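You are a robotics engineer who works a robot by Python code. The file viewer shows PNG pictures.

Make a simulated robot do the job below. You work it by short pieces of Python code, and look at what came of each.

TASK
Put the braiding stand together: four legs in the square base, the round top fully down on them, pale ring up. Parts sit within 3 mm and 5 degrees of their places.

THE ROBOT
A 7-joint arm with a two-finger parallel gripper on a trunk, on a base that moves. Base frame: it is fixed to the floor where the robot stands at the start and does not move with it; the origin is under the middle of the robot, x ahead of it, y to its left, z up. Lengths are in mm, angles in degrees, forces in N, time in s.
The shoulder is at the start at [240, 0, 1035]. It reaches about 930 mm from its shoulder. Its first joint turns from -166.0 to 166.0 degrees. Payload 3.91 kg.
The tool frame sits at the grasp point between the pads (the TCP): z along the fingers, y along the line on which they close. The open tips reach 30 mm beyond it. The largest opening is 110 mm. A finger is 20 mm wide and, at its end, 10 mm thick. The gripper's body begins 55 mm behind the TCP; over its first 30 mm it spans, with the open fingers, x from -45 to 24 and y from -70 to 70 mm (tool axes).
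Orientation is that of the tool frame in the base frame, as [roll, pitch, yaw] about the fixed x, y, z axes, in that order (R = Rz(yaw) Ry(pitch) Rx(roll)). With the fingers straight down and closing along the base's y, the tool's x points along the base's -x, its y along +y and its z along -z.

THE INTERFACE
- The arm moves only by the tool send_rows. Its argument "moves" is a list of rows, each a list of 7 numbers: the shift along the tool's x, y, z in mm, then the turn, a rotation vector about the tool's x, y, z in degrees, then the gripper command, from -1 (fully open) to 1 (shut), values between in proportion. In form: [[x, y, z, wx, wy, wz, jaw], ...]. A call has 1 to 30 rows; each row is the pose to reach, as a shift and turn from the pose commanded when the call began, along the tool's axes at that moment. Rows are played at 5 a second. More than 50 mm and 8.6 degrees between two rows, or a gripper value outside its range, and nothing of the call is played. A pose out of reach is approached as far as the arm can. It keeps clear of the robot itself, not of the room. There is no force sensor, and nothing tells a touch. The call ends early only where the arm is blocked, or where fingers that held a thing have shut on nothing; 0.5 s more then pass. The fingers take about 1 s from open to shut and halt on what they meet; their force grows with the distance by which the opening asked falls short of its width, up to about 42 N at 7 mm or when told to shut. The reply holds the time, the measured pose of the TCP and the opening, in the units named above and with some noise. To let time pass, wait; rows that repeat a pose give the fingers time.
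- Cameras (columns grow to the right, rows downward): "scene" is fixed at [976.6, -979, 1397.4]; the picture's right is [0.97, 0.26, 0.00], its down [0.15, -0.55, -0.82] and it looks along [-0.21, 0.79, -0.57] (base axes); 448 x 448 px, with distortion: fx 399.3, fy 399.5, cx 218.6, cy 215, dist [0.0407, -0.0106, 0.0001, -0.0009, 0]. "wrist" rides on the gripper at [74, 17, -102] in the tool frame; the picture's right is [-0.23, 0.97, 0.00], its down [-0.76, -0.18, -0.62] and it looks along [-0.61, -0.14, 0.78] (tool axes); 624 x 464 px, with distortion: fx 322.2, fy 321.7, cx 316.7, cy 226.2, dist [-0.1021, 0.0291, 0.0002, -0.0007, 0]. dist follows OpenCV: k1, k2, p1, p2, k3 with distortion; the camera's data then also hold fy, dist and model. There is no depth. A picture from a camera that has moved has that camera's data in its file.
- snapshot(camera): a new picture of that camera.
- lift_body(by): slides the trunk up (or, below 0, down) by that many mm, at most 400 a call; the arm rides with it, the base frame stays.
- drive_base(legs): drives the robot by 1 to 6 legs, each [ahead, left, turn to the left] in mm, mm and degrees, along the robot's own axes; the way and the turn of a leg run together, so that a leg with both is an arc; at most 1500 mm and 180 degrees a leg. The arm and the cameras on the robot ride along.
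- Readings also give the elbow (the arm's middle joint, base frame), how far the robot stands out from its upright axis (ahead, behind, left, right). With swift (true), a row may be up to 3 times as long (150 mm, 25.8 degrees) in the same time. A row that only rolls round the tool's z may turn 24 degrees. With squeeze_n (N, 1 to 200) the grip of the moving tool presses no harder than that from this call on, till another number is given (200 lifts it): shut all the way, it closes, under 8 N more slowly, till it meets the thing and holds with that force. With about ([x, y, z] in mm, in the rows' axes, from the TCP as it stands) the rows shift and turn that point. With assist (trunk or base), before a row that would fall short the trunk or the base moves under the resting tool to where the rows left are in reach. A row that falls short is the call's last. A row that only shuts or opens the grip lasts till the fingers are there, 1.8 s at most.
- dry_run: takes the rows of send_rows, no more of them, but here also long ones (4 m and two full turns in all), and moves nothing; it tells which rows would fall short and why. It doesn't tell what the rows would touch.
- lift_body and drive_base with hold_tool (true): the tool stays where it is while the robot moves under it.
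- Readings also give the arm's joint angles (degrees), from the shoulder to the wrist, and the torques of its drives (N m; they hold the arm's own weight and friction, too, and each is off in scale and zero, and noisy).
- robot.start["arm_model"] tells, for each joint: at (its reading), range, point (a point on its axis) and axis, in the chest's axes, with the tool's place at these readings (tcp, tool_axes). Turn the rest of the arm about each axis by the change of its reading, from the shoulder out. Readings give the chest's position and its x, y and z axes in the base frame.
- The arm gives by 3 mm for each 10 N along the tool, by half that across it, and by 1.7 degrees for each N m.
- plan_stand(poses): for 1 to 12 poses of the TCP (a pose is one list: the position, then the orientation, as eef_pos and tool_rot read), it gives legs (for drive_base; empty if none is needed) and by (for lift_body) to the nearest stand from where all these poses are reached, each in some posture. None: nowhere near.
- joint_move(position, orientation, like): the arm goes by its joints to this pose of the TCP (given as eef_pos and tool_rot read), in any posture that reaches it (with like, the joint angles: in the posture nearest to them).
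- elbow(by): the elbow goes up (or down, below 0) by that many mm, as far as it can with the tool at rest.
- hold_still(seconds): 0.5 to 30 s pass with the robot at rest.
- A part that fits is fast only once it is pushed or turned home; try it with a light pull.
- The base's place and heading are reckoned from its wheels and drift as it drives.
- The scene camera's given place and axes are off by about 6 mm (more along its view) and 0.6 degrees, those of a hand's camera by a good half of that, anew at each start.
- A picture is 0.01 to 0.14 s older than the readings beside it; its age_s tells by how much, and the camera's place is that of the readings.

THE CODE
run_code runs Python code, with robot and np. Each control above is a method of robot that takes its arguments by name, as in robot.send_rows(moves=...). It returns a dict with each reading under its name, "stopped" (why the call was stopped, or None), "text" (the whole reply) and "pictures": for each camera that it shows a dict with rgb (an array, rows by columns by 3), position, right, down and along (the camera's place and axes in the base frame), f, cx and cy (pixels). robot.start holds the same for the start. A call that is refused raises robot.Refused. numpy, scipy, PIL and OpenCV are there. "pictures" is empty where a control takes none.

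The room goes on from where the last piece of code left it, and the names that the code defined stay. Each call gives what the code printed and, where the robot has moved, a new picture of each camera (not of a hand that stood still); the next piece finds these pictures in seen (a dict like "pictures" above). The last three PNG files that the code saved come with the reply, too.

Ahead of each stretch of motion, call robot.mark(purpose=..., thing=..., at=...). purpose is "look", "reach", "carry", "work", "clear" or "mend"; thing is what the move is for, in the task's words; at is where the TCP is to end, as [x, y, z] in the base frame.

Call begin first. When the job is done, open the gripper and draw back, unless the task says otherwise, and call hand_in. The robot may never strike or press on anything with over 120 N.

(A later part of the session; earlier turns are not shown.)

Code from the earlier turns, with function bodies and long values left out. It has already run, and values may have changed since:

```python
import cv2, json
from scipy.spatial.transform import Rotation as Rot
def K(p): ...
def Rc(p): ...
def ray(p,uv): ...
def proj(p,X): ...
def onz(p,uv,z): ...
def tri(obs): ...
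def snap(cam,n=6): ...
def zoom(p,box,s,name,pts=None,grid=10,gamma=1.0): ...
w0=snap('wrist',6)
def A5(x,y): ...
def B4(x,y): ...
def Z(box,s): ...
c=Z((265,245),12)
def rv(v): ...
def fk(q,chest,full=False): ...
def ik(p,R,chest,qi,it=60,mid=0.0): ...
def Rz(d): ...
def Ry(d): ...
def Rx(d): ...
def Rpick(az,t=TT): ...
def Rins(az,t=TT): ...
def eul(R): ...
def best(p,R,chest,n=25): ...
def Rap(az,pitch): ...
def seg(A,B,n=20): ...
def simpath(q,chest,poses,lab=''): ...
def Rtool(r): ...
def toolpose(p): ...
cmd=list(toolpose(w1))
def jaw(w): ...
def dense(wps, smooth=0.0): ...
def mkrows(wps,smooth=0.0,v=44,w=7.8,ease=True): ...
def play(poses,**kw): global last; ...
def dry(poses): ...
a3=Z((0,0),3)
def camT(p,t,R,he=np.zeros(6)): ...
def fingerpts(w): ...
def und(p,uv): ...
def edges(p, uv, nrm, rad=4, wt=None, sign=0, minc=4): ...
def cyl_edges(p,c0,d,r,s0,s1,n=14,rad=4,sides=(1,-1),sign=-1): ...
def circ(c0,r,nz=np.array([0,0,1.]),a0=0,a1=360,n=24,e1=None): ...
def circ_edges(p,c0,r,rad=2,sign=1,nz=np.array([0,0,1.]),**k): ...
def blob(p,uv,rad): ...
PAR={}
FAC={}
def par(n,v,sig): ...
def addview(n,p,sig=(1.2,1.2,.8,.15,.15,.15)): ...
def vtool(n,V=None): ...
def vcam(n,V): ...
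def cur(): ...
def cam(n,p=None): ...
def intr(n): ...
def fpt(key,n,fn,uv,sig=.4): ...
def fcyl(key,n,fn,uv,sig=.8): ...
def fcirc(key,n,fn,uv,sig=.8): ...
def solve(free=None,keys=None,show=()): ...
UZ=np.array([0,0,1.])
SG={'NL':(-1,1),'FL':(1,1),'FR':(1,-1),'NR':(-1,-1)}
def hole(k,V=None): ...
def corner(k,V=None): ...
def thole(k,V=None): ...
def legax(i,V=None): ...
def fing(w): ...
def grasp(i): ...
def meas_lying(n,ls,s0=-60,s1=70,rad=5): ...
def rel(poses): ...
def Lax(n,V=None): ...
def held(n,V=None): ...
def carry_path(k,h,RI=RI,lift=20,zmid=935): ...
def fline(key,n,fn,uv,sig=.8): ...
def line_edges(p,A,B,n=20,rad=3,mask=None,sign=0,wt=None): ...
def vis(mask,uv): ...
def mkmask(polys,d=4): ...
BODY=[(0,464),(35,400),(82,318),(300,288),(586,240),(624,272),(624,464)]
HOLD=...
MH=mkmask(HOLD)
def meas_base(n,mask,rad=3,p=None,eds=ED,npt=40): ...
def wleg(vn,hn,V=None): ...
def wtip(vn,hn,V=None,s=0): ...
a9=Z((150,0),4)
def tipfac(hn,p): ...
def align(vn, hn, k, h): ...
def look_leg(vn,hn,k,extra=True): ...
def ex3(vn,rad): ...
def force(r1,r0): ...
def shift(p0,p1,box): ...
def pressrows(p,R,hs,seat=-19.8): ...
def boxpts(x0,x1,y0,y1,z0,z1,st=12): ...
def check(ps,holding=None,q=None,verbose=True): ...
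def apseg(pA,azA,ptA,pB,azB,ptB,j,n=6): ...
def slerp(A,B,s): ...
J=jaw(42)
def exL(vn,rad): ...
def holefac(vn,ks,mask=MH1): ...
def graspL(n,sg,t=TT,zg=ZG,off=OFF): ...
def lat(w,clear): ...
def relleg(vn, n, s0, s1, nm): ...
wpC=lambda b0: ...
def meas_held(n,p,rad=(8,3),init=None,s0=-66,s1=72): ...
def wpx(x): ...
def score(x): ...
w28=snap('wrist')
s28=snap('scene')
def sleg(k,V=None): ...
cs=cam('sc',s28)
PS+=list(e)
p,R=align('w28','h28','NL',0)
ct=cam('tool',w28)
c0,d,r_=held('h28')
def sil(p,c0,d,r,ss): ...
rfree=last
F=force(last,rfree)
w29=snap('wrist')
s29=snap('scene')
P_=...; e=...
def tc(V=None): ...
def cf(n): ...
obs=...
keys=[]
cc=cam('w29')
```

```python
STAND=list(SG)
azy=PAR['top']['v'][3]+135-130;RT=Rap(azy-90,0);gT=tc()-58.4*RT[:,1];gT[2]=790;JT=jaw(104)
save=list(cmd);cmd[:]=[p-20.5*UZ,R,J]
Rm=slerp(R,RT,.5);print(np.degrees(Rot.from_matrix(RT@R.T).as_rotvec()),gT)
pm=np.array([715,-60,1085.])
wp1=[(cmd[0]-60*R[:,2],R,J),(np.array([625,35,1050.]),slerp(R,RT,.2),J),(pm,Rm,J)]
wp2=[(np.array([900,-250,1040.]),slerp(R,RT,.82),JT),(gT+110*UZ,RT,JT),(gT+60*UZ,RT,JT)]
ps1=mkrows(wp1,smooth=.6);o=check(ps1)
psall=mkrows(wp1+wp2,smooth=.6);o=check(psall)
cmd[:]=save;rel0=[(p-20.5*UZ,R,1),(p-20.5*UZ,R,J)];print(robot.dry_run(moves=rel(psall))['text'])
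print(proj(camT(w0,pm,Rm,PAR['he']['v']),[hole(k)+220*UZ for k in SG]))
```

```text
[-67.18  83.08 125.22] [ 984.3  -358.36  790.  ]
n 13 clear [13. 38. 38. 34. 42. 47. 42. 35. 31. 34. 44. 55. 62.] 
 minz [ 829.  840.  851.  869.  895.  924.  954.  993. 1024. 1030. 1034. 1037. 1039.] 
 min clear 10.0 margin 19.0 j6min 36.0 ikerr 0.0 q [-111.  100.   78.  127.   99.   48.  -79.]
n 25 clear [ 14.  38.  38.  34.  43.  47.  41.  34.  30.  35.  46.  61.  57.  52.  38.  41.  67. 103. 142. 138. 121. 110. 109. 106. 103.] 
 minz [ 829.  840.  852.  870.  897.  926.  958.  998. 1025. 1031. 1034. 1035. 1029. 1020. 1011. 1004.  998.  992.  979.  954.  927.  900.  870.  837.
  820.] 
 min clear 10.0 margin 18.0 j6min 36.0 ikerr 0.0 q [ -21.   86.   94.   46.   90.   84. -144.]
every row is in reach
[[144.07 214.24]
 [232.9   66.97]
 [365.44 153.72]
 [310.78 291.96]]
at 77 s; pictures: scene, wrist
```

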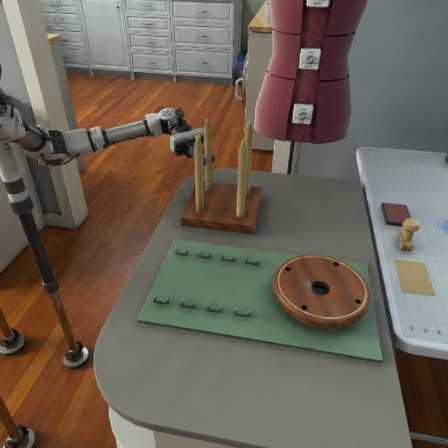

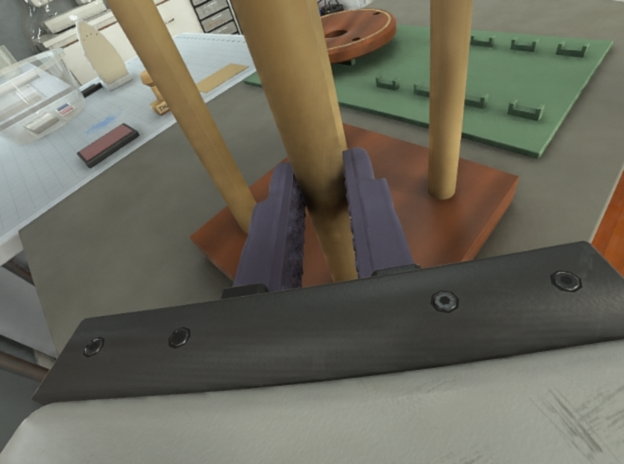

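```python
robot.mark(purpose='clear',thing='first leg',at=list(map(float,p-20.5*UZ)))
play(rel0);assert last['width']>38
R0_=R.copy();pm=np.array([700,-70,1090.])
wp1=[(cmd[0]-60*R[:,2],R,J),(np.array([622,37,1055.]),slerp(R,RT,.2),J),(pm,Rm,J)]
ps1=mkrows(wp1,smooth=.6);o=check(ps1);assert o[3:,0].min()>25
robot.mark(purpose='reach',thing='round top',at=list(map(float,gT)))
play(ps1)
w30=snap('wrist');addview('w30',w30);s30=snap('scene',10)
zoom(w30,(60,0,520,310),4,'a.png',proj(cam('w30'),[hole(k)+220*UZ for k in SG]+[corner(k) for k in SG]),grid=20)
ps2=mkrows([(np.array([880,-235,1060.]),slerp(R0_,RT,.8),JT),(gT+110*UZ,RT,JT),(gT+60*UZ,RT,JT)],smooth=.6);o=check(ps2);print(robot.dry_run(moves=rel(ps2))['text'])
```

```text
rows 2 stopped None | pos [673.11  18.83 875.12] err [-0.94 -0.19 -0.77] rot err [-0.02  0.07  0.37] w 42.4
  eef [674.4, 18.4, 876.0] q [-111.2, 48.5, 76.1, 87.0, 55.2, 75.4, 78.7] tq [0.36, 14.53, -6.36, 4.93, -1.0, -0.32, 0.19] elbow [231.2, -65.8, 881.5] chest z 1115.0
n 13 clear [13. 38. 39. 37. 46. 53. 48. 41. 37. 40. 50. 62. 69.] 
 minz [ 829.  839.  851.  870.  896.  926.  956.  994. 1029. 1035. 1039. 1042. 1044.] 
 min clear 10.0 margin 17.0 j6min 36.0 ikerr 0.0 q [-113.  101.   77.  130.   98.   48.  -80.]
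rows 13 stopped None | pos [ 699.14  -71.16 1090.59] err [-0.86 -1.16  0.59] rot err [0.05 0.19 0.1 ] w 42.4
  eef [698.3, -70.1, 1089.0] q [-102.7, 73.3, 61.7, 130.9, 108.7, 77.3, -72.7] tq [-0.04, 12.66, -6.93, -0.91, 0.2, -0.83, 0.2] elbow [250.4, 13.5, 1025.0] chest z 1113.9
n 14 clear [ 60.  47.  53.  51.  59.  83. 115. 121. 104.  92.  88.  93.  93.  92.] 
 minz [ 981. 1009. 1025. 1019. 1014. 1010. 1000.  977.  951.  925.  899.  869.  837.  820.] 
 min clear 45.0 margin 17.0 j6min 78.0 ikerr 0.0 q [ -22.   83.   87.   48.   97.   88. -144.]
every row is in reach
at 81 s; pictures: scene, wrist, a.png
```

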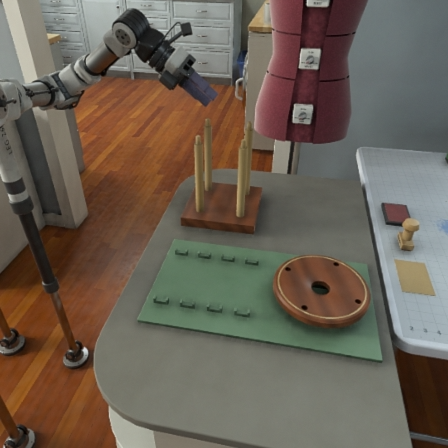

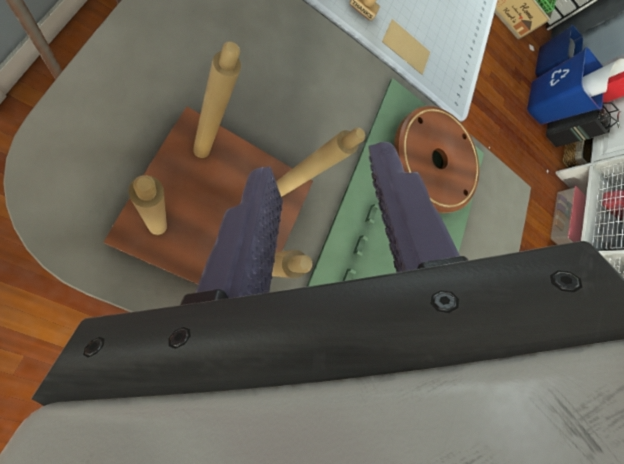

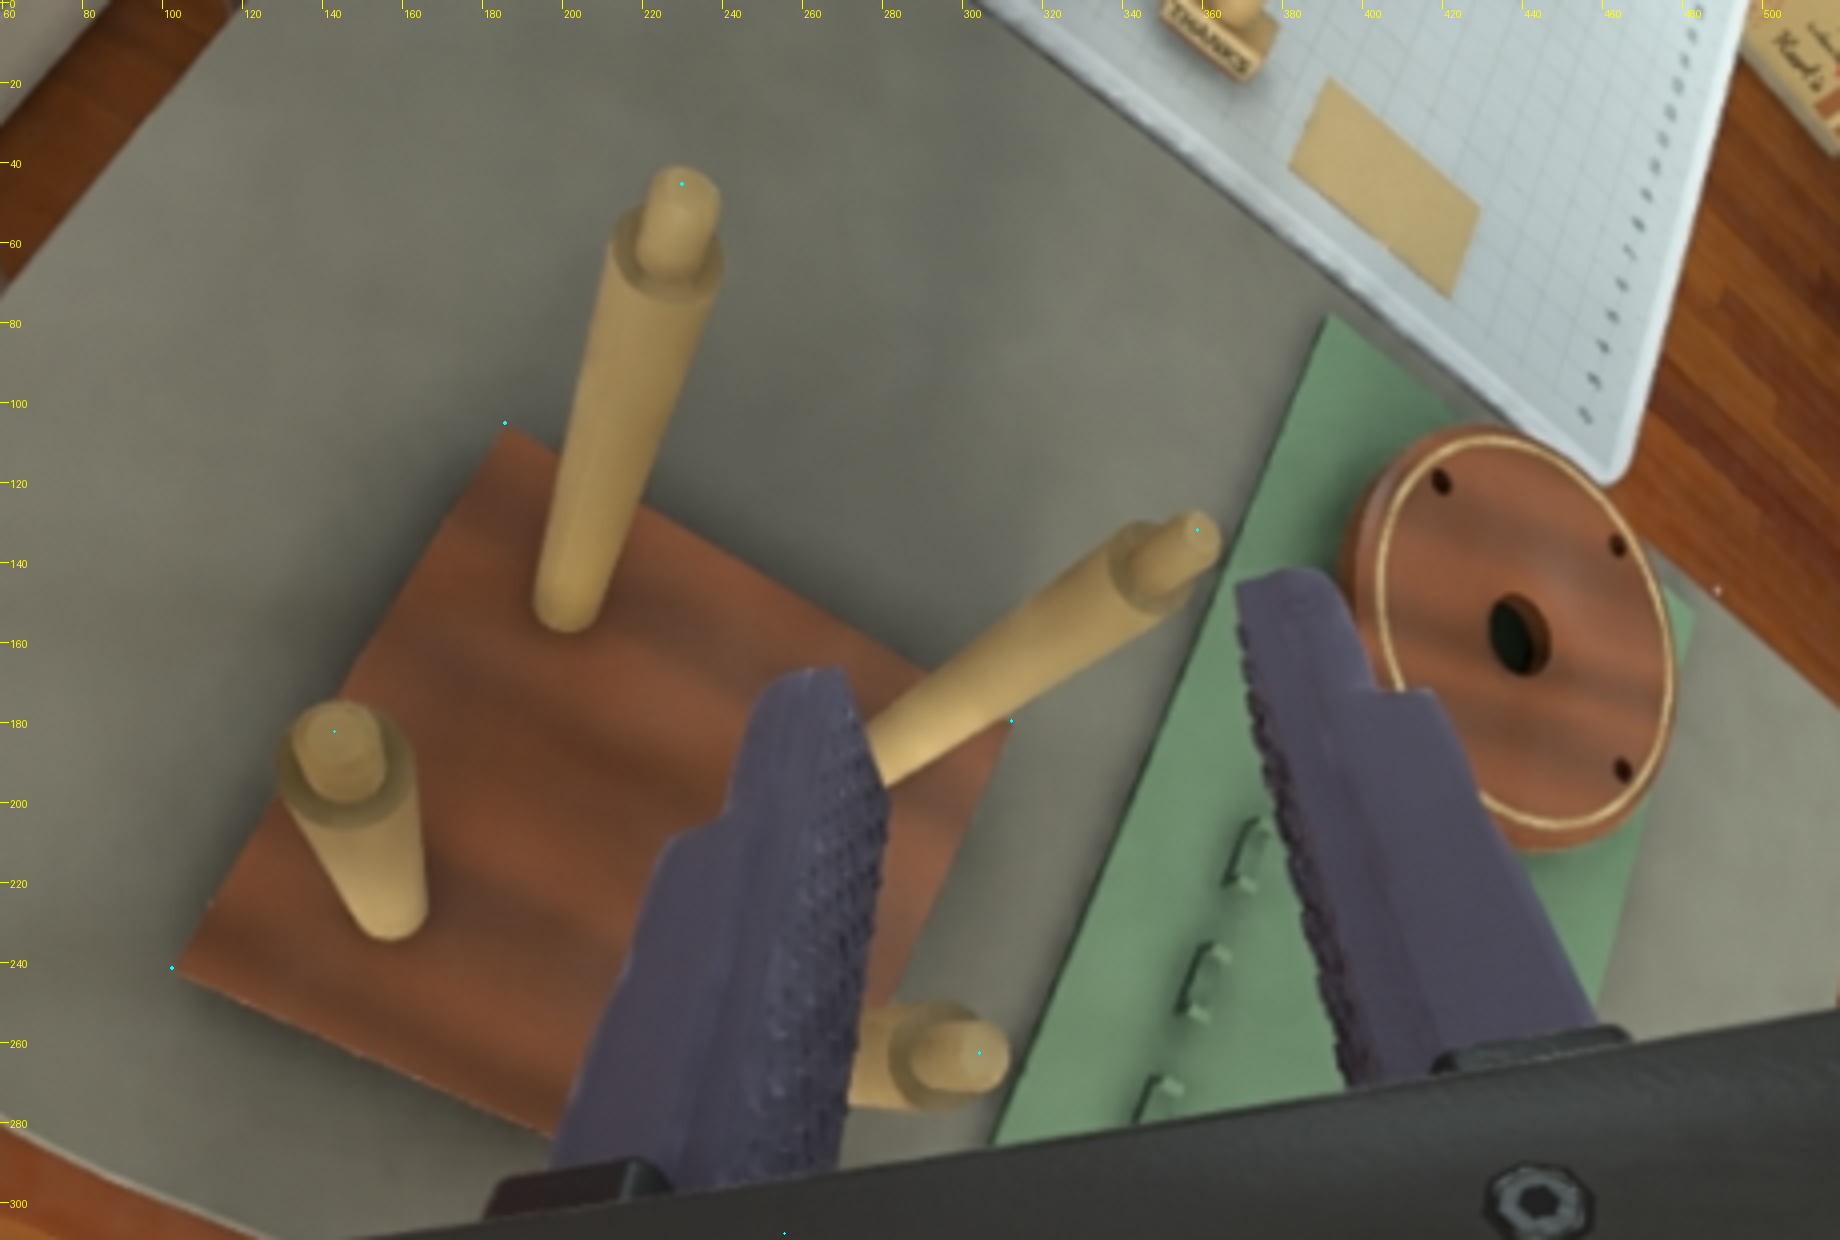

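```python
a30=Z((60,0),4)
for k in SG: par('S'+k,[0,0,0,0],np.array([.4,.4,.08,.08]))
M30=mkmask([BODY,[(195,292),(226,208),(250,170),(270,165),(283,200),(268,292)],[(192,152),(211,58),(226,40),(241,50),(210,155)],[(128,190),(140,174),(163,187),(167,232),(152,234)],[(275,180),(342,129),(365,135),(282,197)],[(272,250),(312,250),(312,278),(272,278)]])
for rad in(4,2):
    cc=cam('w30');P_=meas_base('w30',M30,rad,npt=30)
    for k,s0,s1 in[('NL',10,190),('FL',10,190),('FR',70,190),('NR',150,192)]:
        e=cyl_edges(cc,*sleg(k),s0,s1,n=10,rad=rad,sign=0);P_+=list(e);fcyl('w30S'+k,'w30',lambda V,k=k:sleg(k,V),e)
    for k,q in[('FL',(1441,481)),('FR',(1618,545)),('NR',(1623,771))]:fpt('w30t'+k,'w30',lambda V,k=k:thole(k,V),blob(w30,a30(*q),4),.4)
    solve(['vw30'],[k for k in FAC if k.startswith('w30')])
par('Stop',[220],3)
for k,q in[('NL',(336,733)),('FL',(685,187)),('FR',(1201,534)),('NR',(984,1056))]: fpt('w30tip'+k,'w30',lambda V,k=k:sleg(k,V)[0]+V['Stop']*sleg(k,V)[1],a30(*q),.6)
robot.mark(purpose='reach',thing='round top',at=list(map(float,gT)))
ps2=[(x[0],x[1],JT if i>3 else J) for i,x in enumerate(ps2)]
play(ps2)
w31=snap('wrist');addview('w31',w31);s31=snap('scene')
cc=cam('w31')
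zoom(w31,(0,0,624,330),3,'a.png',list(proj(cc,[thole(k) for k in SG]))+list(proj(cc,circ(tc(),89.8,n=48)))+list(proj(cc,circ(tc()-8.7*UZ,19.5))),grid=20)
```

```text
cost 29.3 big px: {'w30SNL': 0.45, 'w30SFL': 0.46, 'w30SNR': 1.86}
cost 14.4 big px: {'w30SFL': 0.45, 'w30SNR': 0.77}
rows 14 stopped None | pos [ 983.28 -358.91  849.01] err [-1.02 -0.54 -0.99] rot err [-0.19  0.09  0.07] w 104.2
  eef [983.5, -358.9, 848.5] q [-21.6, 80.1, 79.9, 47.7, 103.9, 90.8, -143.9] tq [0.33, 22.15, -5.36, 1.22, -0.02, 0.07, 0.21] elbow [642.2, -236.5, 1057.8] chest z 1112.7
at 85 s; pictures: scene, wrist, a.png
```

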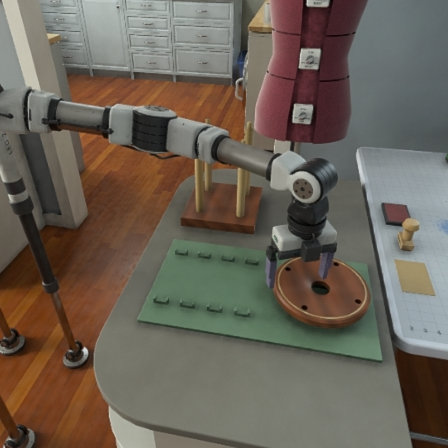

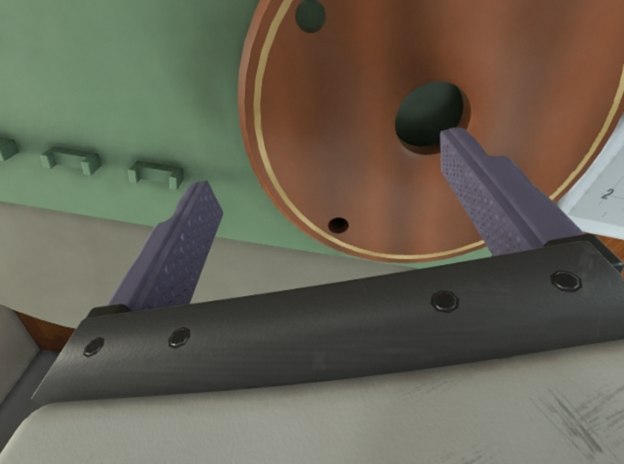

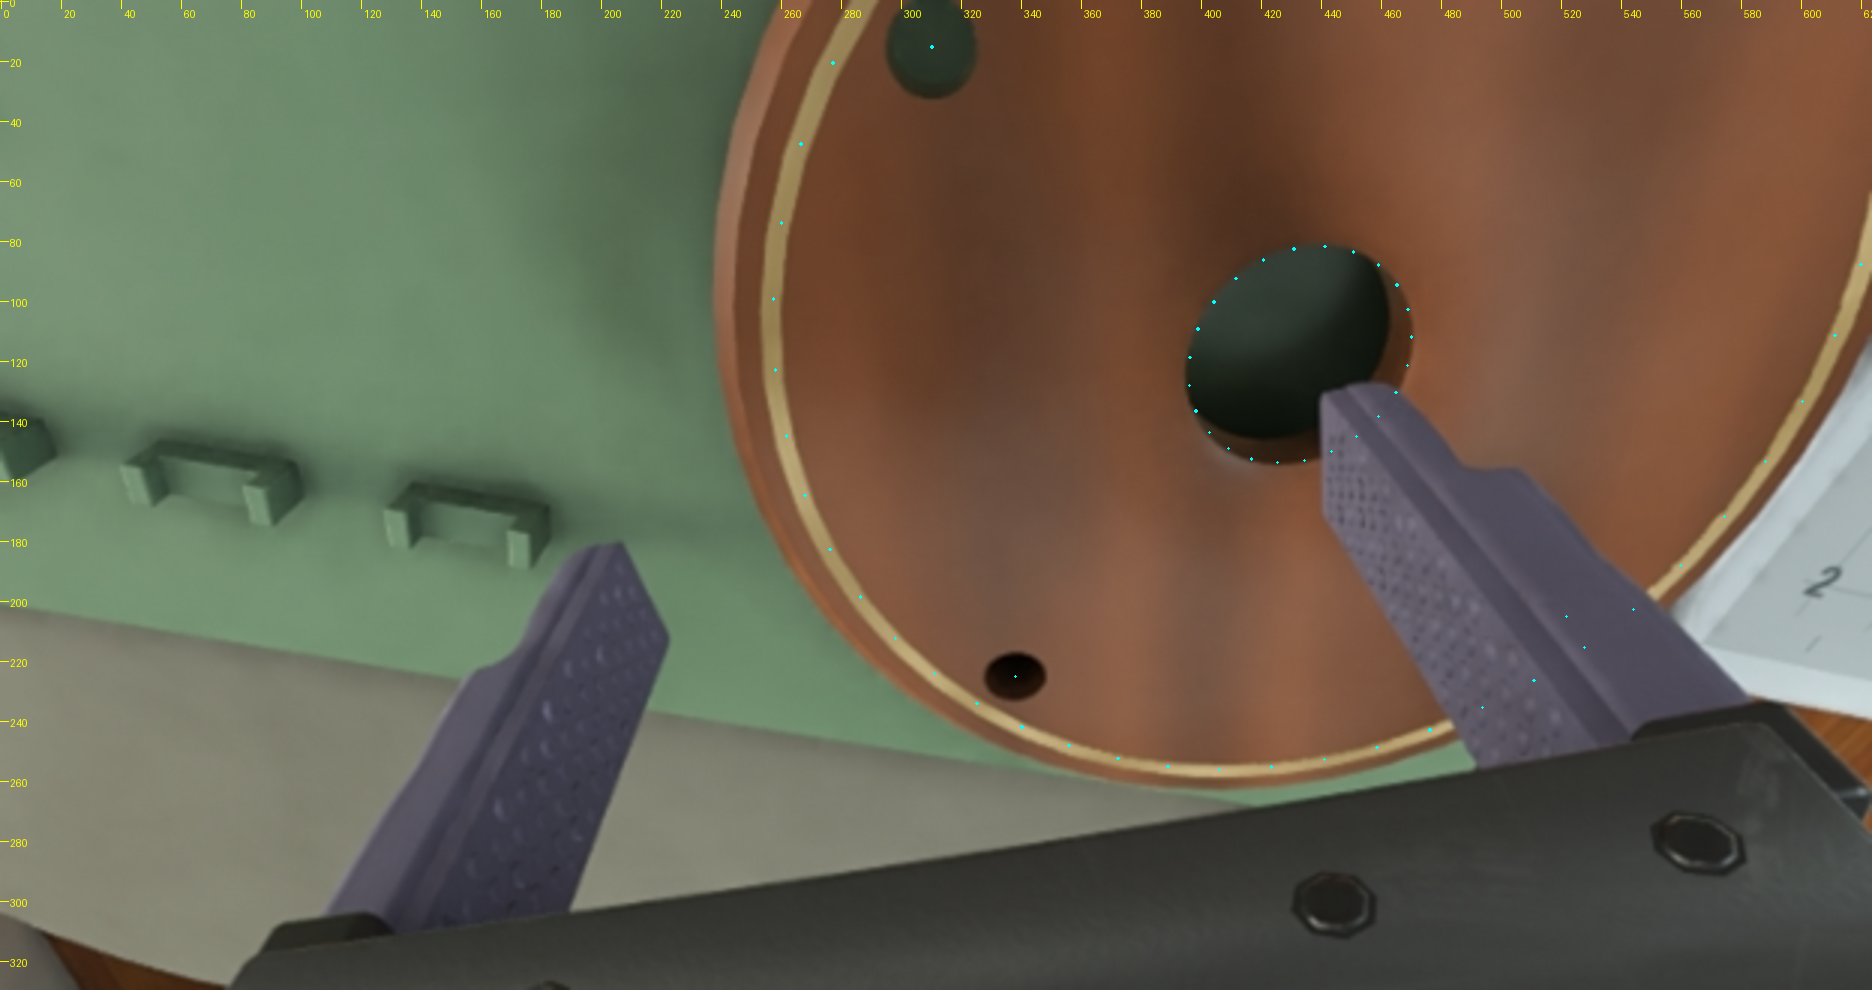

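```python
par('ringI',[88.6,0],np.array([3,1]));par('ringO',[91.4,0],np.array([3,1]));par('th',[6.3],1)
FAC['ringz']=(lambda V,C:(V['ringI'][1:]-V['ringO'][1:])/.1,0)
def fmask(w):
    ct=cam('tool',w0);P_=[BODY]
    for sg in(1,-1):
        X=np.vstack([boxpts(-10,10,sg*w/2,sg*(w/2+10.5),0,30),boxpts(-10,10,sg*w/2,sg*(w/2+17),-50,0),boxpts(-14,14,sg*w/2,sg*(w/2+22),-55,-40)]);P_.append(cv2.convexHull(proj(ct,X).astype(np.int32))[:,0])
    return mkmask(P_,4)
def meas_top(key,vn,p,frame,mask,rad=2.5,holes=SG):
    # frame(V) gives the top's centre and axes, in the frame that the view's camera is given in
    cc=cam(vn,p);c0,Rt=frame(cur());P_=[];keys=[]
    for n,sg,N in[('ringI',1,72),('ringO',-1,72),('bore',1,30)]:
        v=PAR[n]['v'];e=circ_edges(cc,c0+v[1]*Rt[:,2],v[0],rad,sg,Rt[:,2],n=N);e=e[vis(mask,e)];P_+=list(e)
        FAC.pop(key+n,None);fcirc(key+n,vn,lambda V,n=n:(frame(V)[0]+V[n][1]*frame(V)[1][:,2],frame(V)[1][:,2],V[n][0]),e,.8)
    for k in holes:
        hp=lambda V,k=k:frame(V)[0]+frame(V)[1]@np.array([*SG[k],0])*V['base'][4]/2
        e=circ_edges(cc,hp(cur()),PAR['th']['v'][0],rad,1,Rt[:,2],n=16);e=e[vis(mask,e)];P_+=list(e)
        FAC.pop(key+k,None);fcirc(key+k,vn,lambda V,hp=hp:(hp(V),frame(V)[1][:,2],V['th'][0]),e,.8)
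    return P_,[k for k in FAC if k.startswith(key)]
topW=lambda V:(V['top'][:3],Rz(V['top'][3]))
for it in range(2):
    P_,keys=meas_top('w31','w31',w31,topW,fmask(104.2));solve(['vw31','ringI','ringO','bore','th'],keys+['ringz']+[k for k in FAC if k.startswith('Tbore')])
solve(show=['he','base','top','ringI','ringO','bore','boreb','rimA','rimB','th','Stop','vw31']+['S'+k for k in SG])
t,Rt=vtool('w31');print('true-cmd',t-cmd[0],np.degrees(Rot.from_matrix(Rt@cmd[1].T).as_rotvec()))
azy=PAR['top']['v'][3]+135-131;RT=Rap(azy-90,0);gT=tc()-58.7*RT[:,1];gT[2]=790
tgt=gT-(t-cmd[0]);RTc=RT@Rt.T@cmd[1];rfree=last
play(mkrows([(tgt,RTc,JT)],v=22));F=force(last,rfree);print(F)
if abs(last['eef_pos'][2]-790)<3:
    rfree=last;play([(tgt,RTc,1.0)]);print(force(last,rfree))
w32=snap('wrist');addview('w32',w32)
```

```text
cost 11.4 big px: {'w31bore': 0.65, 'Tborew6': 1.31, 'Tborebw9': 0.45}
cost 11.5 big px: {'w31bore': 0.65, 'Tborew6': 1.31, 'Tborebw9': 0.45}
cost 183.8 big px: {'f80': 0.68, 'scm1': 0.85, 'w0m1': 0.49, 'scleg1': 0.58, 'w0leg2': 0.58, 'w1leg2': 0.6, 'w3NR': 0.61, 'L1sc': 0.46, 'scNRNL': 0.59, 'w18NRNL': 0.57, 'w23NRNL': 0.9, 'scSNR': 0.51, 'w28NLFL': 1.24, 'w28m2': 0.66, 'w28m3': 0.83, 'w29NLFL': 1.0, 'Tringw6': 1.32, 'Tringw9': 0.64, 'Tringw16': 0.68, 'Tborew6': 1.25, 'TrimAw6': 1.27, 'TrimAw16': 0.63, 'TrimAw9': 0.97, 'TrimBw16': 0.57, 'w30SNR': 0.68, 'w30tipFL': 0.54, 'w31bore': 0.64}
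  he [-2.9  -3.25  2.39  0.08 -0.07 -0.01] +- [0.34 0.17 0.48 0.06 0.05 0.06]
  base [750.3  -48.17 775.01   3.89 112.27  99.9    8.2 ] +- [0.36 0.37 0.38 0.07 0.22 0.18 0.08]
  top [1035.53 -330.52  793.35   23.72    6.3    90.     19.  ] +- [0.52 0.48 0.41 0.12 2.   5.   3.  ]
  ringI [88.44  0.29] +- [0.24 0.31]
  ringO [91.69  0.32] +- [0.25 0.32]
  bore [19.89 -9.02] +- [0.1  0.31]
  boreb [ 19.01 -18.59] +- [0.3  0.92]
  rimA [100.72  -3.41] +- [1.56 1.21]
  rimB [100.7  -16.63] +- [1.07 1.  ]
  th [6.33] +- [0.08]
  Stop [220.38] +- [0.79]
  vw31 [ 0.06 -0.02  0.02 -0.06  0.02 -0.  ] +- [0.52 0.58 0.44 0.11 0.12 0.11]
  SNL [-0.05  0.08 -0.    0.  ] +- [0.27 0.29 0.07 0.07]
  SFL [ 0.02 -0.69  0.   -0.01] +- [0.31 0.19 0.07 0.07]
  SFR [-0.07 -0.3  -0.02 -0.04] +- [0.28 0.27 0.07 0.07]
  SNR [ 0.03 -0.28  0.02 -0.01] +- [0.21 0.3  0.06 0.07]
true-cmd [-0.96 -0.56 -0.97] [-0.25  0.11  0.07]
rows 4 stopped None | pos [ 984.33 -357.31  789.89] err [-0.19 -0.05 -1.09] rot err [-0.29  0.29  0.03] w 104.2
  eef [984.8, -357.9, 790.7] q [-19.7, 76.3, 81.7, 42.9, 105.2, 85.7, -140.5] tq [0.31, 21.79, -5.56, 1.47, 0.01, -0.06, 0.19] elbow [640.6, -249.1, 1035.2] chest z 1112.7
[-0.55  0.22  0.5 ]
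rows 1 stopped None | pos [ 984.  -357.4  789.4] err [-0.52 -0.14 -1.58] rot err [-0.28  0.25  0.03] w 80.9
  eef [984.7, -357.6, 790.4] q [-19.8, 76.3, 81.7, 43.2, 105.3, 85.7, -140.7] tq [0.3, 22.31, -4.78, 0.77, 0.07, 0.18, 0.22] elbow [640.6, -249.1, 1035.2] chest z 1112.7
[ 0.81 -0.81 -0.31]
at 87 s; pictures: scene, wrist
```

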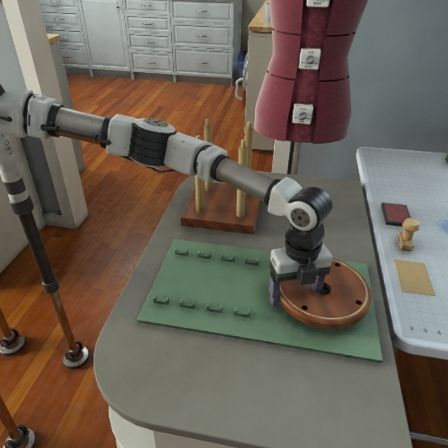

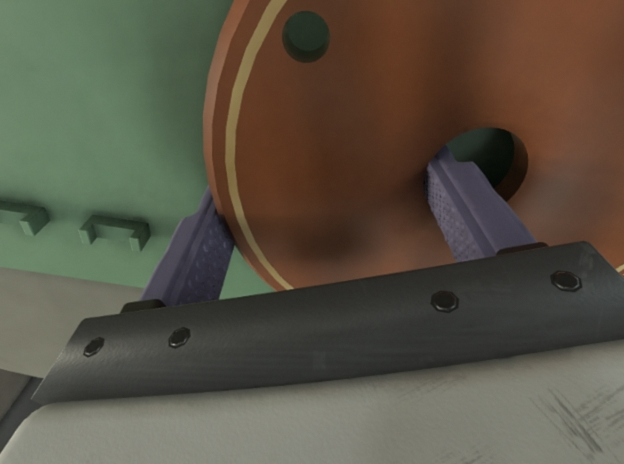

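```python
MT=fmask(81)
def topH(n): return lambda V:(V[n][:3],rv(np.radians(V[n][3:]))@RH0)
t,Rt=vtool('w32');RH0=Rt.T@Rz(PAR['top']['v'][3]);c_in=Rt.T@(tc()-t);print(c_in)
def meas_topH(n,p,init):
    par(n,init,np.array([3,3,3,3,3,3]))
    for rad in(5,2.5):
        P_,keys=meas_top(n,'tool',p,topH(n),MT,rad);solve([n],keys)
    print(n,PAR[n]['v'],'+-',PAR[n]['sd']);return P_
P_=meas_topH('k32',w32,np.r_[c_in,0,0,0])
robot.mark(purpose='carry',thing='round top',at=[692.,-58.,990.])
play([(tgt+h*UZ,RTc,1.0) for h in(3,8,13,16)]);print(force(last,rfree))
w33=snap('wrist');addview('w33',w33);s33=snap('scene');P_=meas_topH('k33',w33,PAR['k32']['v'])
zoom(w33,(150,0,624,310),4,'a.png',P_,grid=20);zoom(s33,(255,225,385,340),9,'b.png')
```

```text
[-0.13 58.11 -4.09]
cost 4.1 big px: {'k32NL': 1.06}
cost 3.0 big px: {}
k32 [-0.88 59.33 -2.94  0.05  0.31  1.03] +- [0.09 0.09 0.17 0.21 0.37 0.1 ]
rows 4 stopped None | pos [ 984.52 -357.76  806.37] err [-0.01 -0.5  -0.61] rot err [-0.44  0.36  0.12] w 80.9
  eef [984.5, -357.7, 806.5] q [-20.4, 77.4, 81.4, 44.6, 104.7, 87.1, -141.3] tq [0.99, 25.06, -6.28, 1.97, 0.17, 0.0, 0.15] elbow [642.0, -243.3, 1040.7] chest z 1112.7
[-0.02 -0.19 -4.72]
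cost 4.0 big px: {}
cost 4.2 big px: {}
k33 [-0.87 59.35 -2.89  0.07  0.22  0.96] +- [0.09 0.1  0.16 0.22 0.37 0.1 ]
at 89 s; pictures: scene, wrist, a.png, b.png
```

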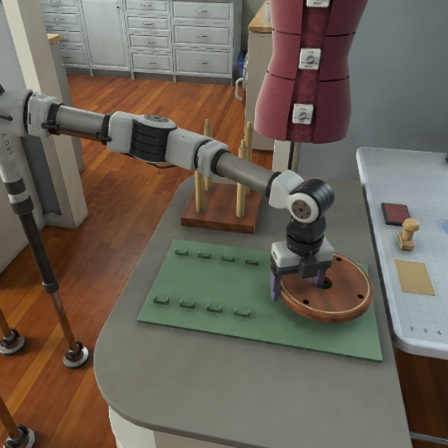

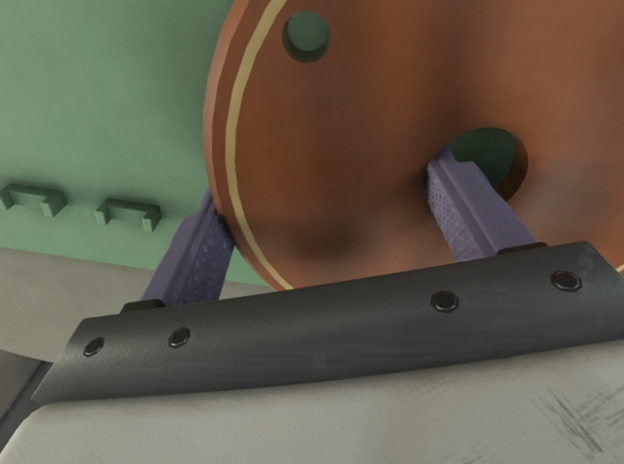

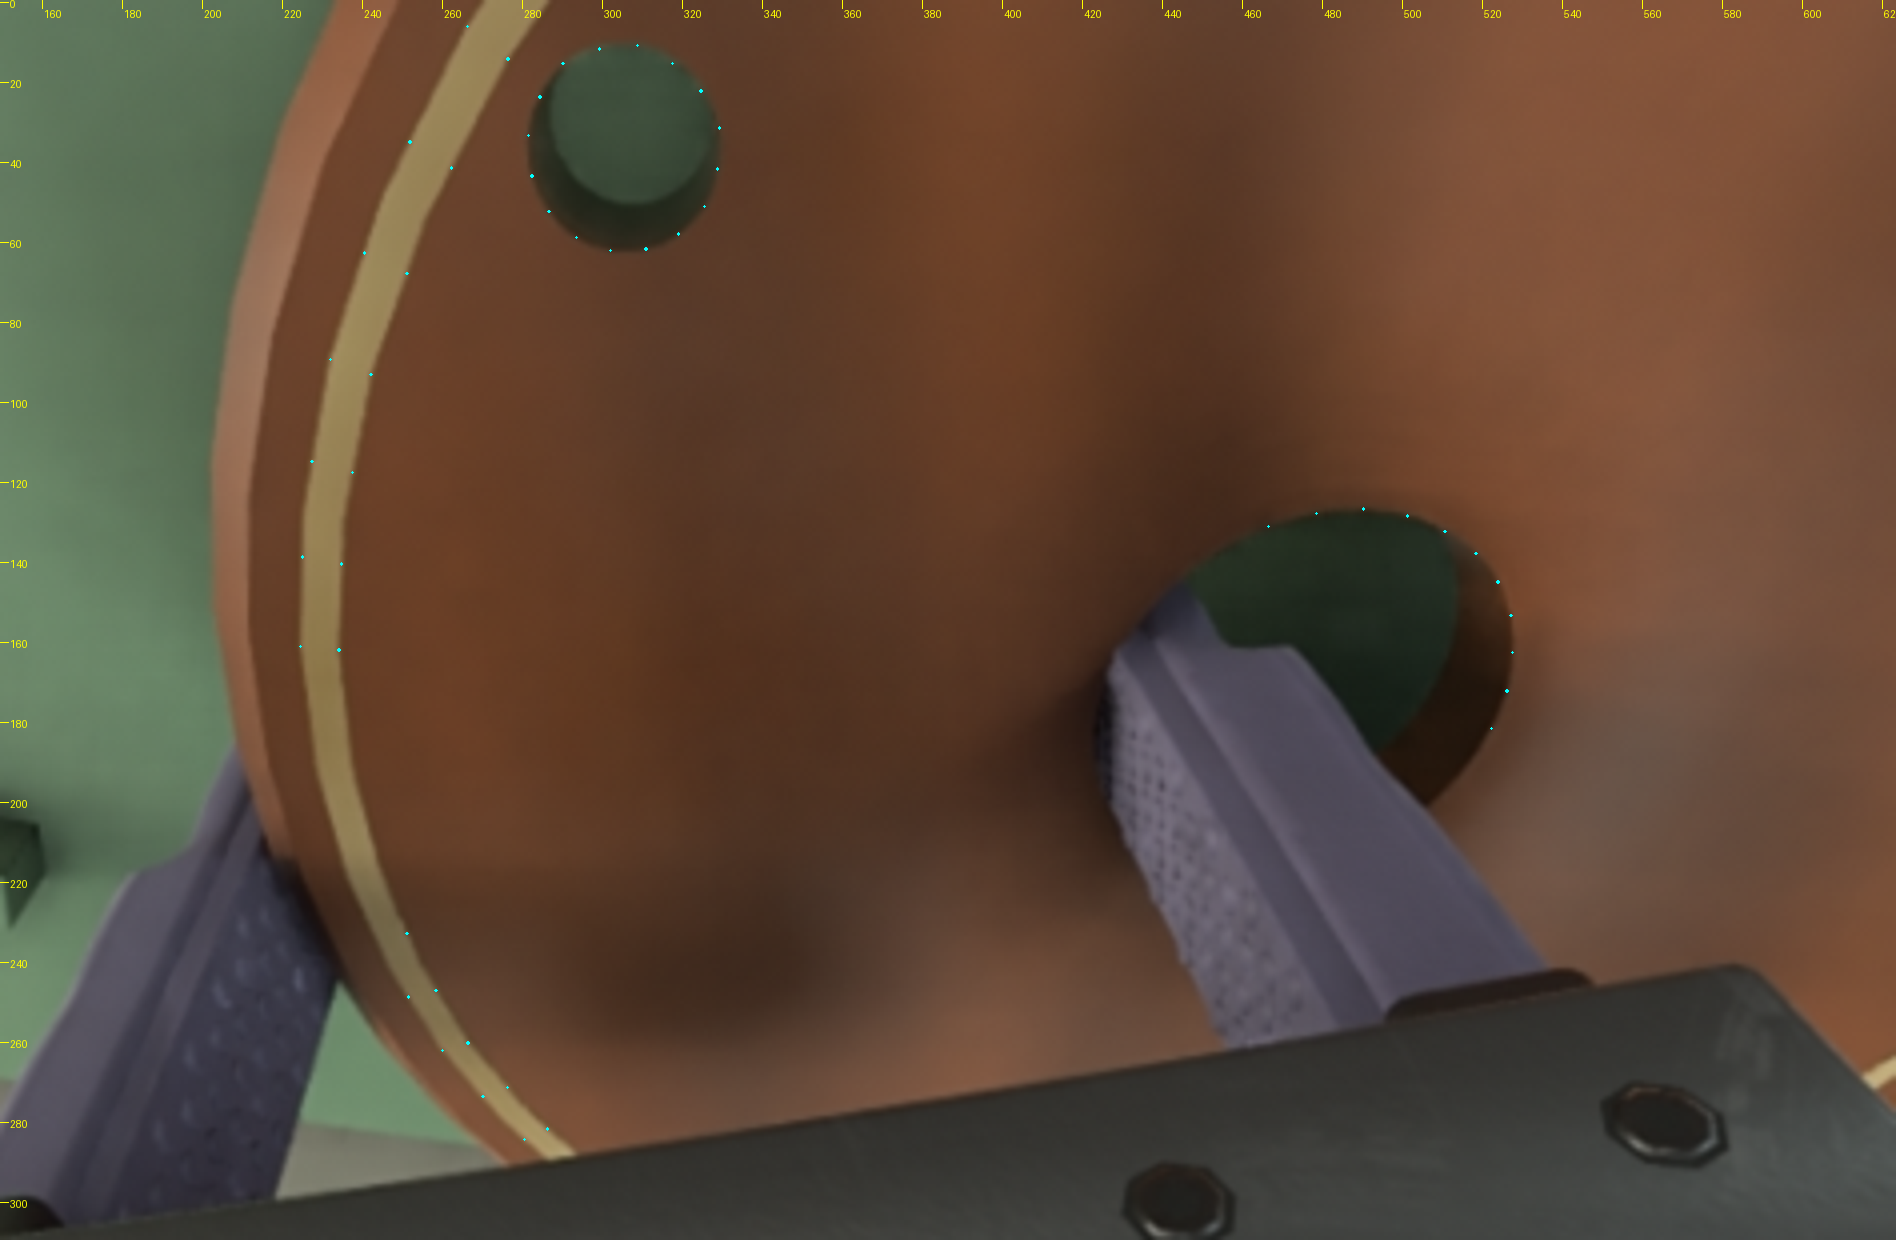

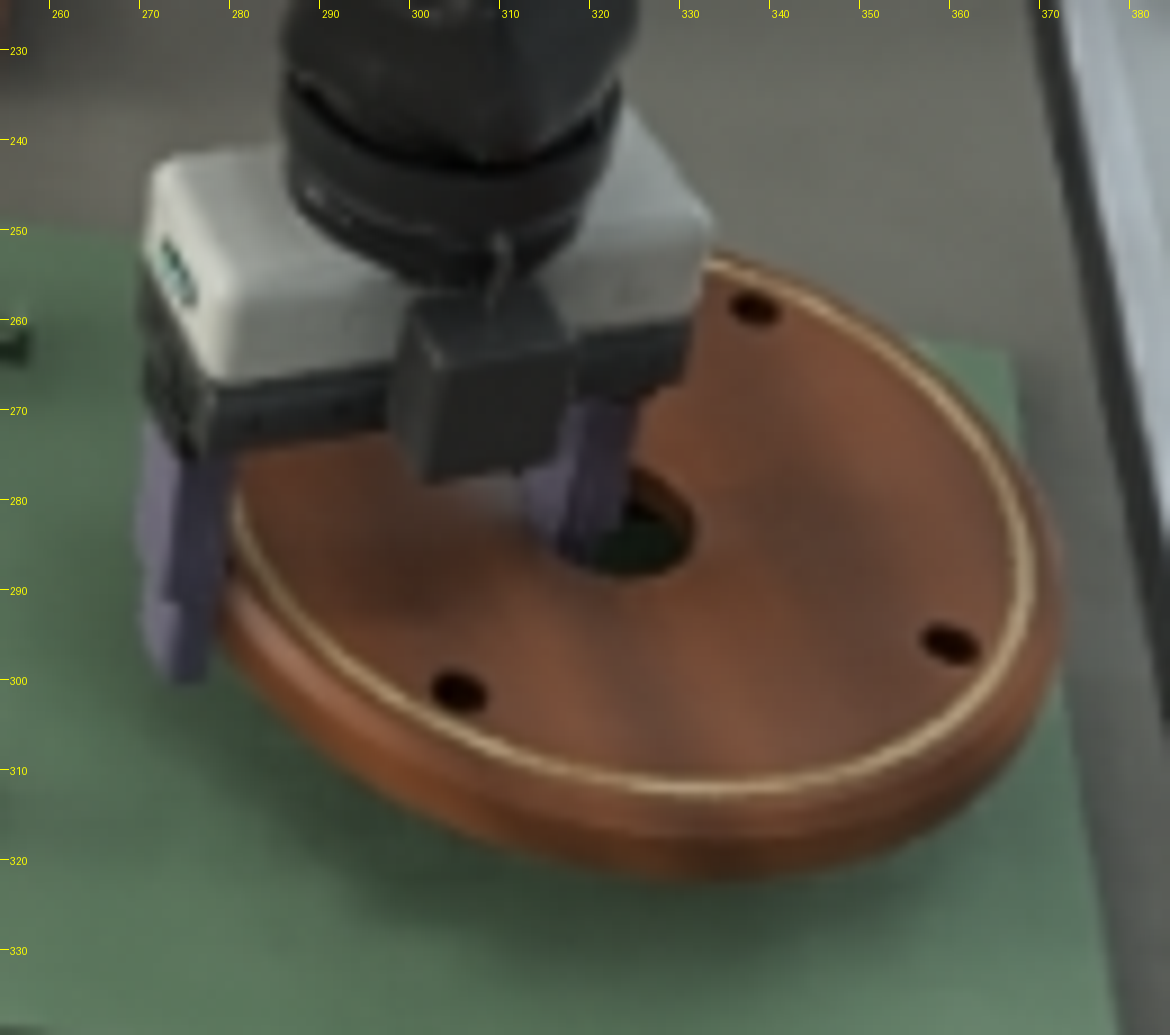

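```python
def top_target(n,hface):
    # tool pose that puts the top's upper face hface above the base, holes over the legs
    c_,R_=topH(n)(cur());b_=PAR['base']['v'];Rw=Rz(b_[3])@R_.T
    cen=np.mean([sleg(k)[0]+220*sleg(k)[1] for k in SG],0);cen[2]=b_[2]+hface
    return cen-Rw@c_,Rw
pE,RE=top_target('k33',220.4+18.5+12);print(pE,np.round(eul(RE),1))
DISC=np.vstack([circ(np.array([0,59,6.]),r_,n=30) for r_ in(90,70,45)])
b0=cmd[0].copy()
wp=[(b0+np.array([-12,10,90]),slerp(RTc,RE,.1),1),(np.array([900,-280,1052.]),slerp(RTc,RE,.5),1),(np.r_[pE[:2]+[12,-15],1055],RE,1),(pE+12*UZ,RE,1),(pE,RE,1)]
ps=mkrows(wp,smooth=.6,v=30,w=5);o=check(ps,DISC);d_=robot.dry_run(moves=rel(ps))['text'];print(d_,set(r_[6] for r_ in rel(ps)))
if d_.startswith('every') and o[:,0].min()>8:
    robot.mark(purpose='carry',thing='round top',at=list(map(float,pE-32*UZ)))
    play(ps)
    w34=snap('wrist');addview('w34',w34);s34=snap('scene',10);P_=meas_topH('k34',w34,PAR['k33']['v'])
    cc=cam('w34')
    zoom(w34,(0,0,624,330),3,'a.png',P_+list(proj(cc,circ(sleg('NL')[0]+220.4*UZ,4.5,n=12)))+list(proj(cc,[corner(k) for k in SG])),grid=20);zoom(s34,(160,70,290,240),8,'b.png')
```

```text
[ 691.5   -56.76 1023.09] [-179.9    0.2   98.8]
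n 21 clear [ 83.  79.  79.  80.  82.  89. 100. 114. 121. 104.  82.  61.  45.  39.  40.  37.  32.  27.  26.  19.  10.] 
 minz [ 791.  821.  849.  877.  903.  928.  953.  978. 1001. 1017. 1022. 1023. 1023. 1023. 1024. 1024. 1024. 1024. 1017. 1002.  993.] 
 min clear 10.0 margin 13.0 j6min 88.0 ikerr 0.0 q [ -89.  102.   82.  105.   76.   94. -116.]
every row is in reach {1.0}
rows 21 stopped None | pos [ 691.63  -58.24 1022.09] err [ 0.13 -1.48 -1.  ] rot err [-0.08  0.26 -0.03] w 80.8
  eef [692.5, -58.0, 1022.5] q [-88.6, 98.5, 79.7, 104.9, 78.7, 97.7, -116.7] tq [0.77, 17.11, -9.85, -2.36, 0.1, -0.16, 0.13] elbow [343.9, 16.2, 1174.7] chest z 1113.6
cost 4.8 big px: {'k34bore': 0.55, 'k34NL': 0.47}
cost 4.6 big px: {'k34bore': 0.49, 'k34NL': 0.47}
k34 [-0.99 59.24 -3.09 -0.17  0.35  1.13] +- [0.16 0.17 0.22 0.34 0.38 0.17]
at 93 s; pictures: scene, wrist, a.png, b.png
```

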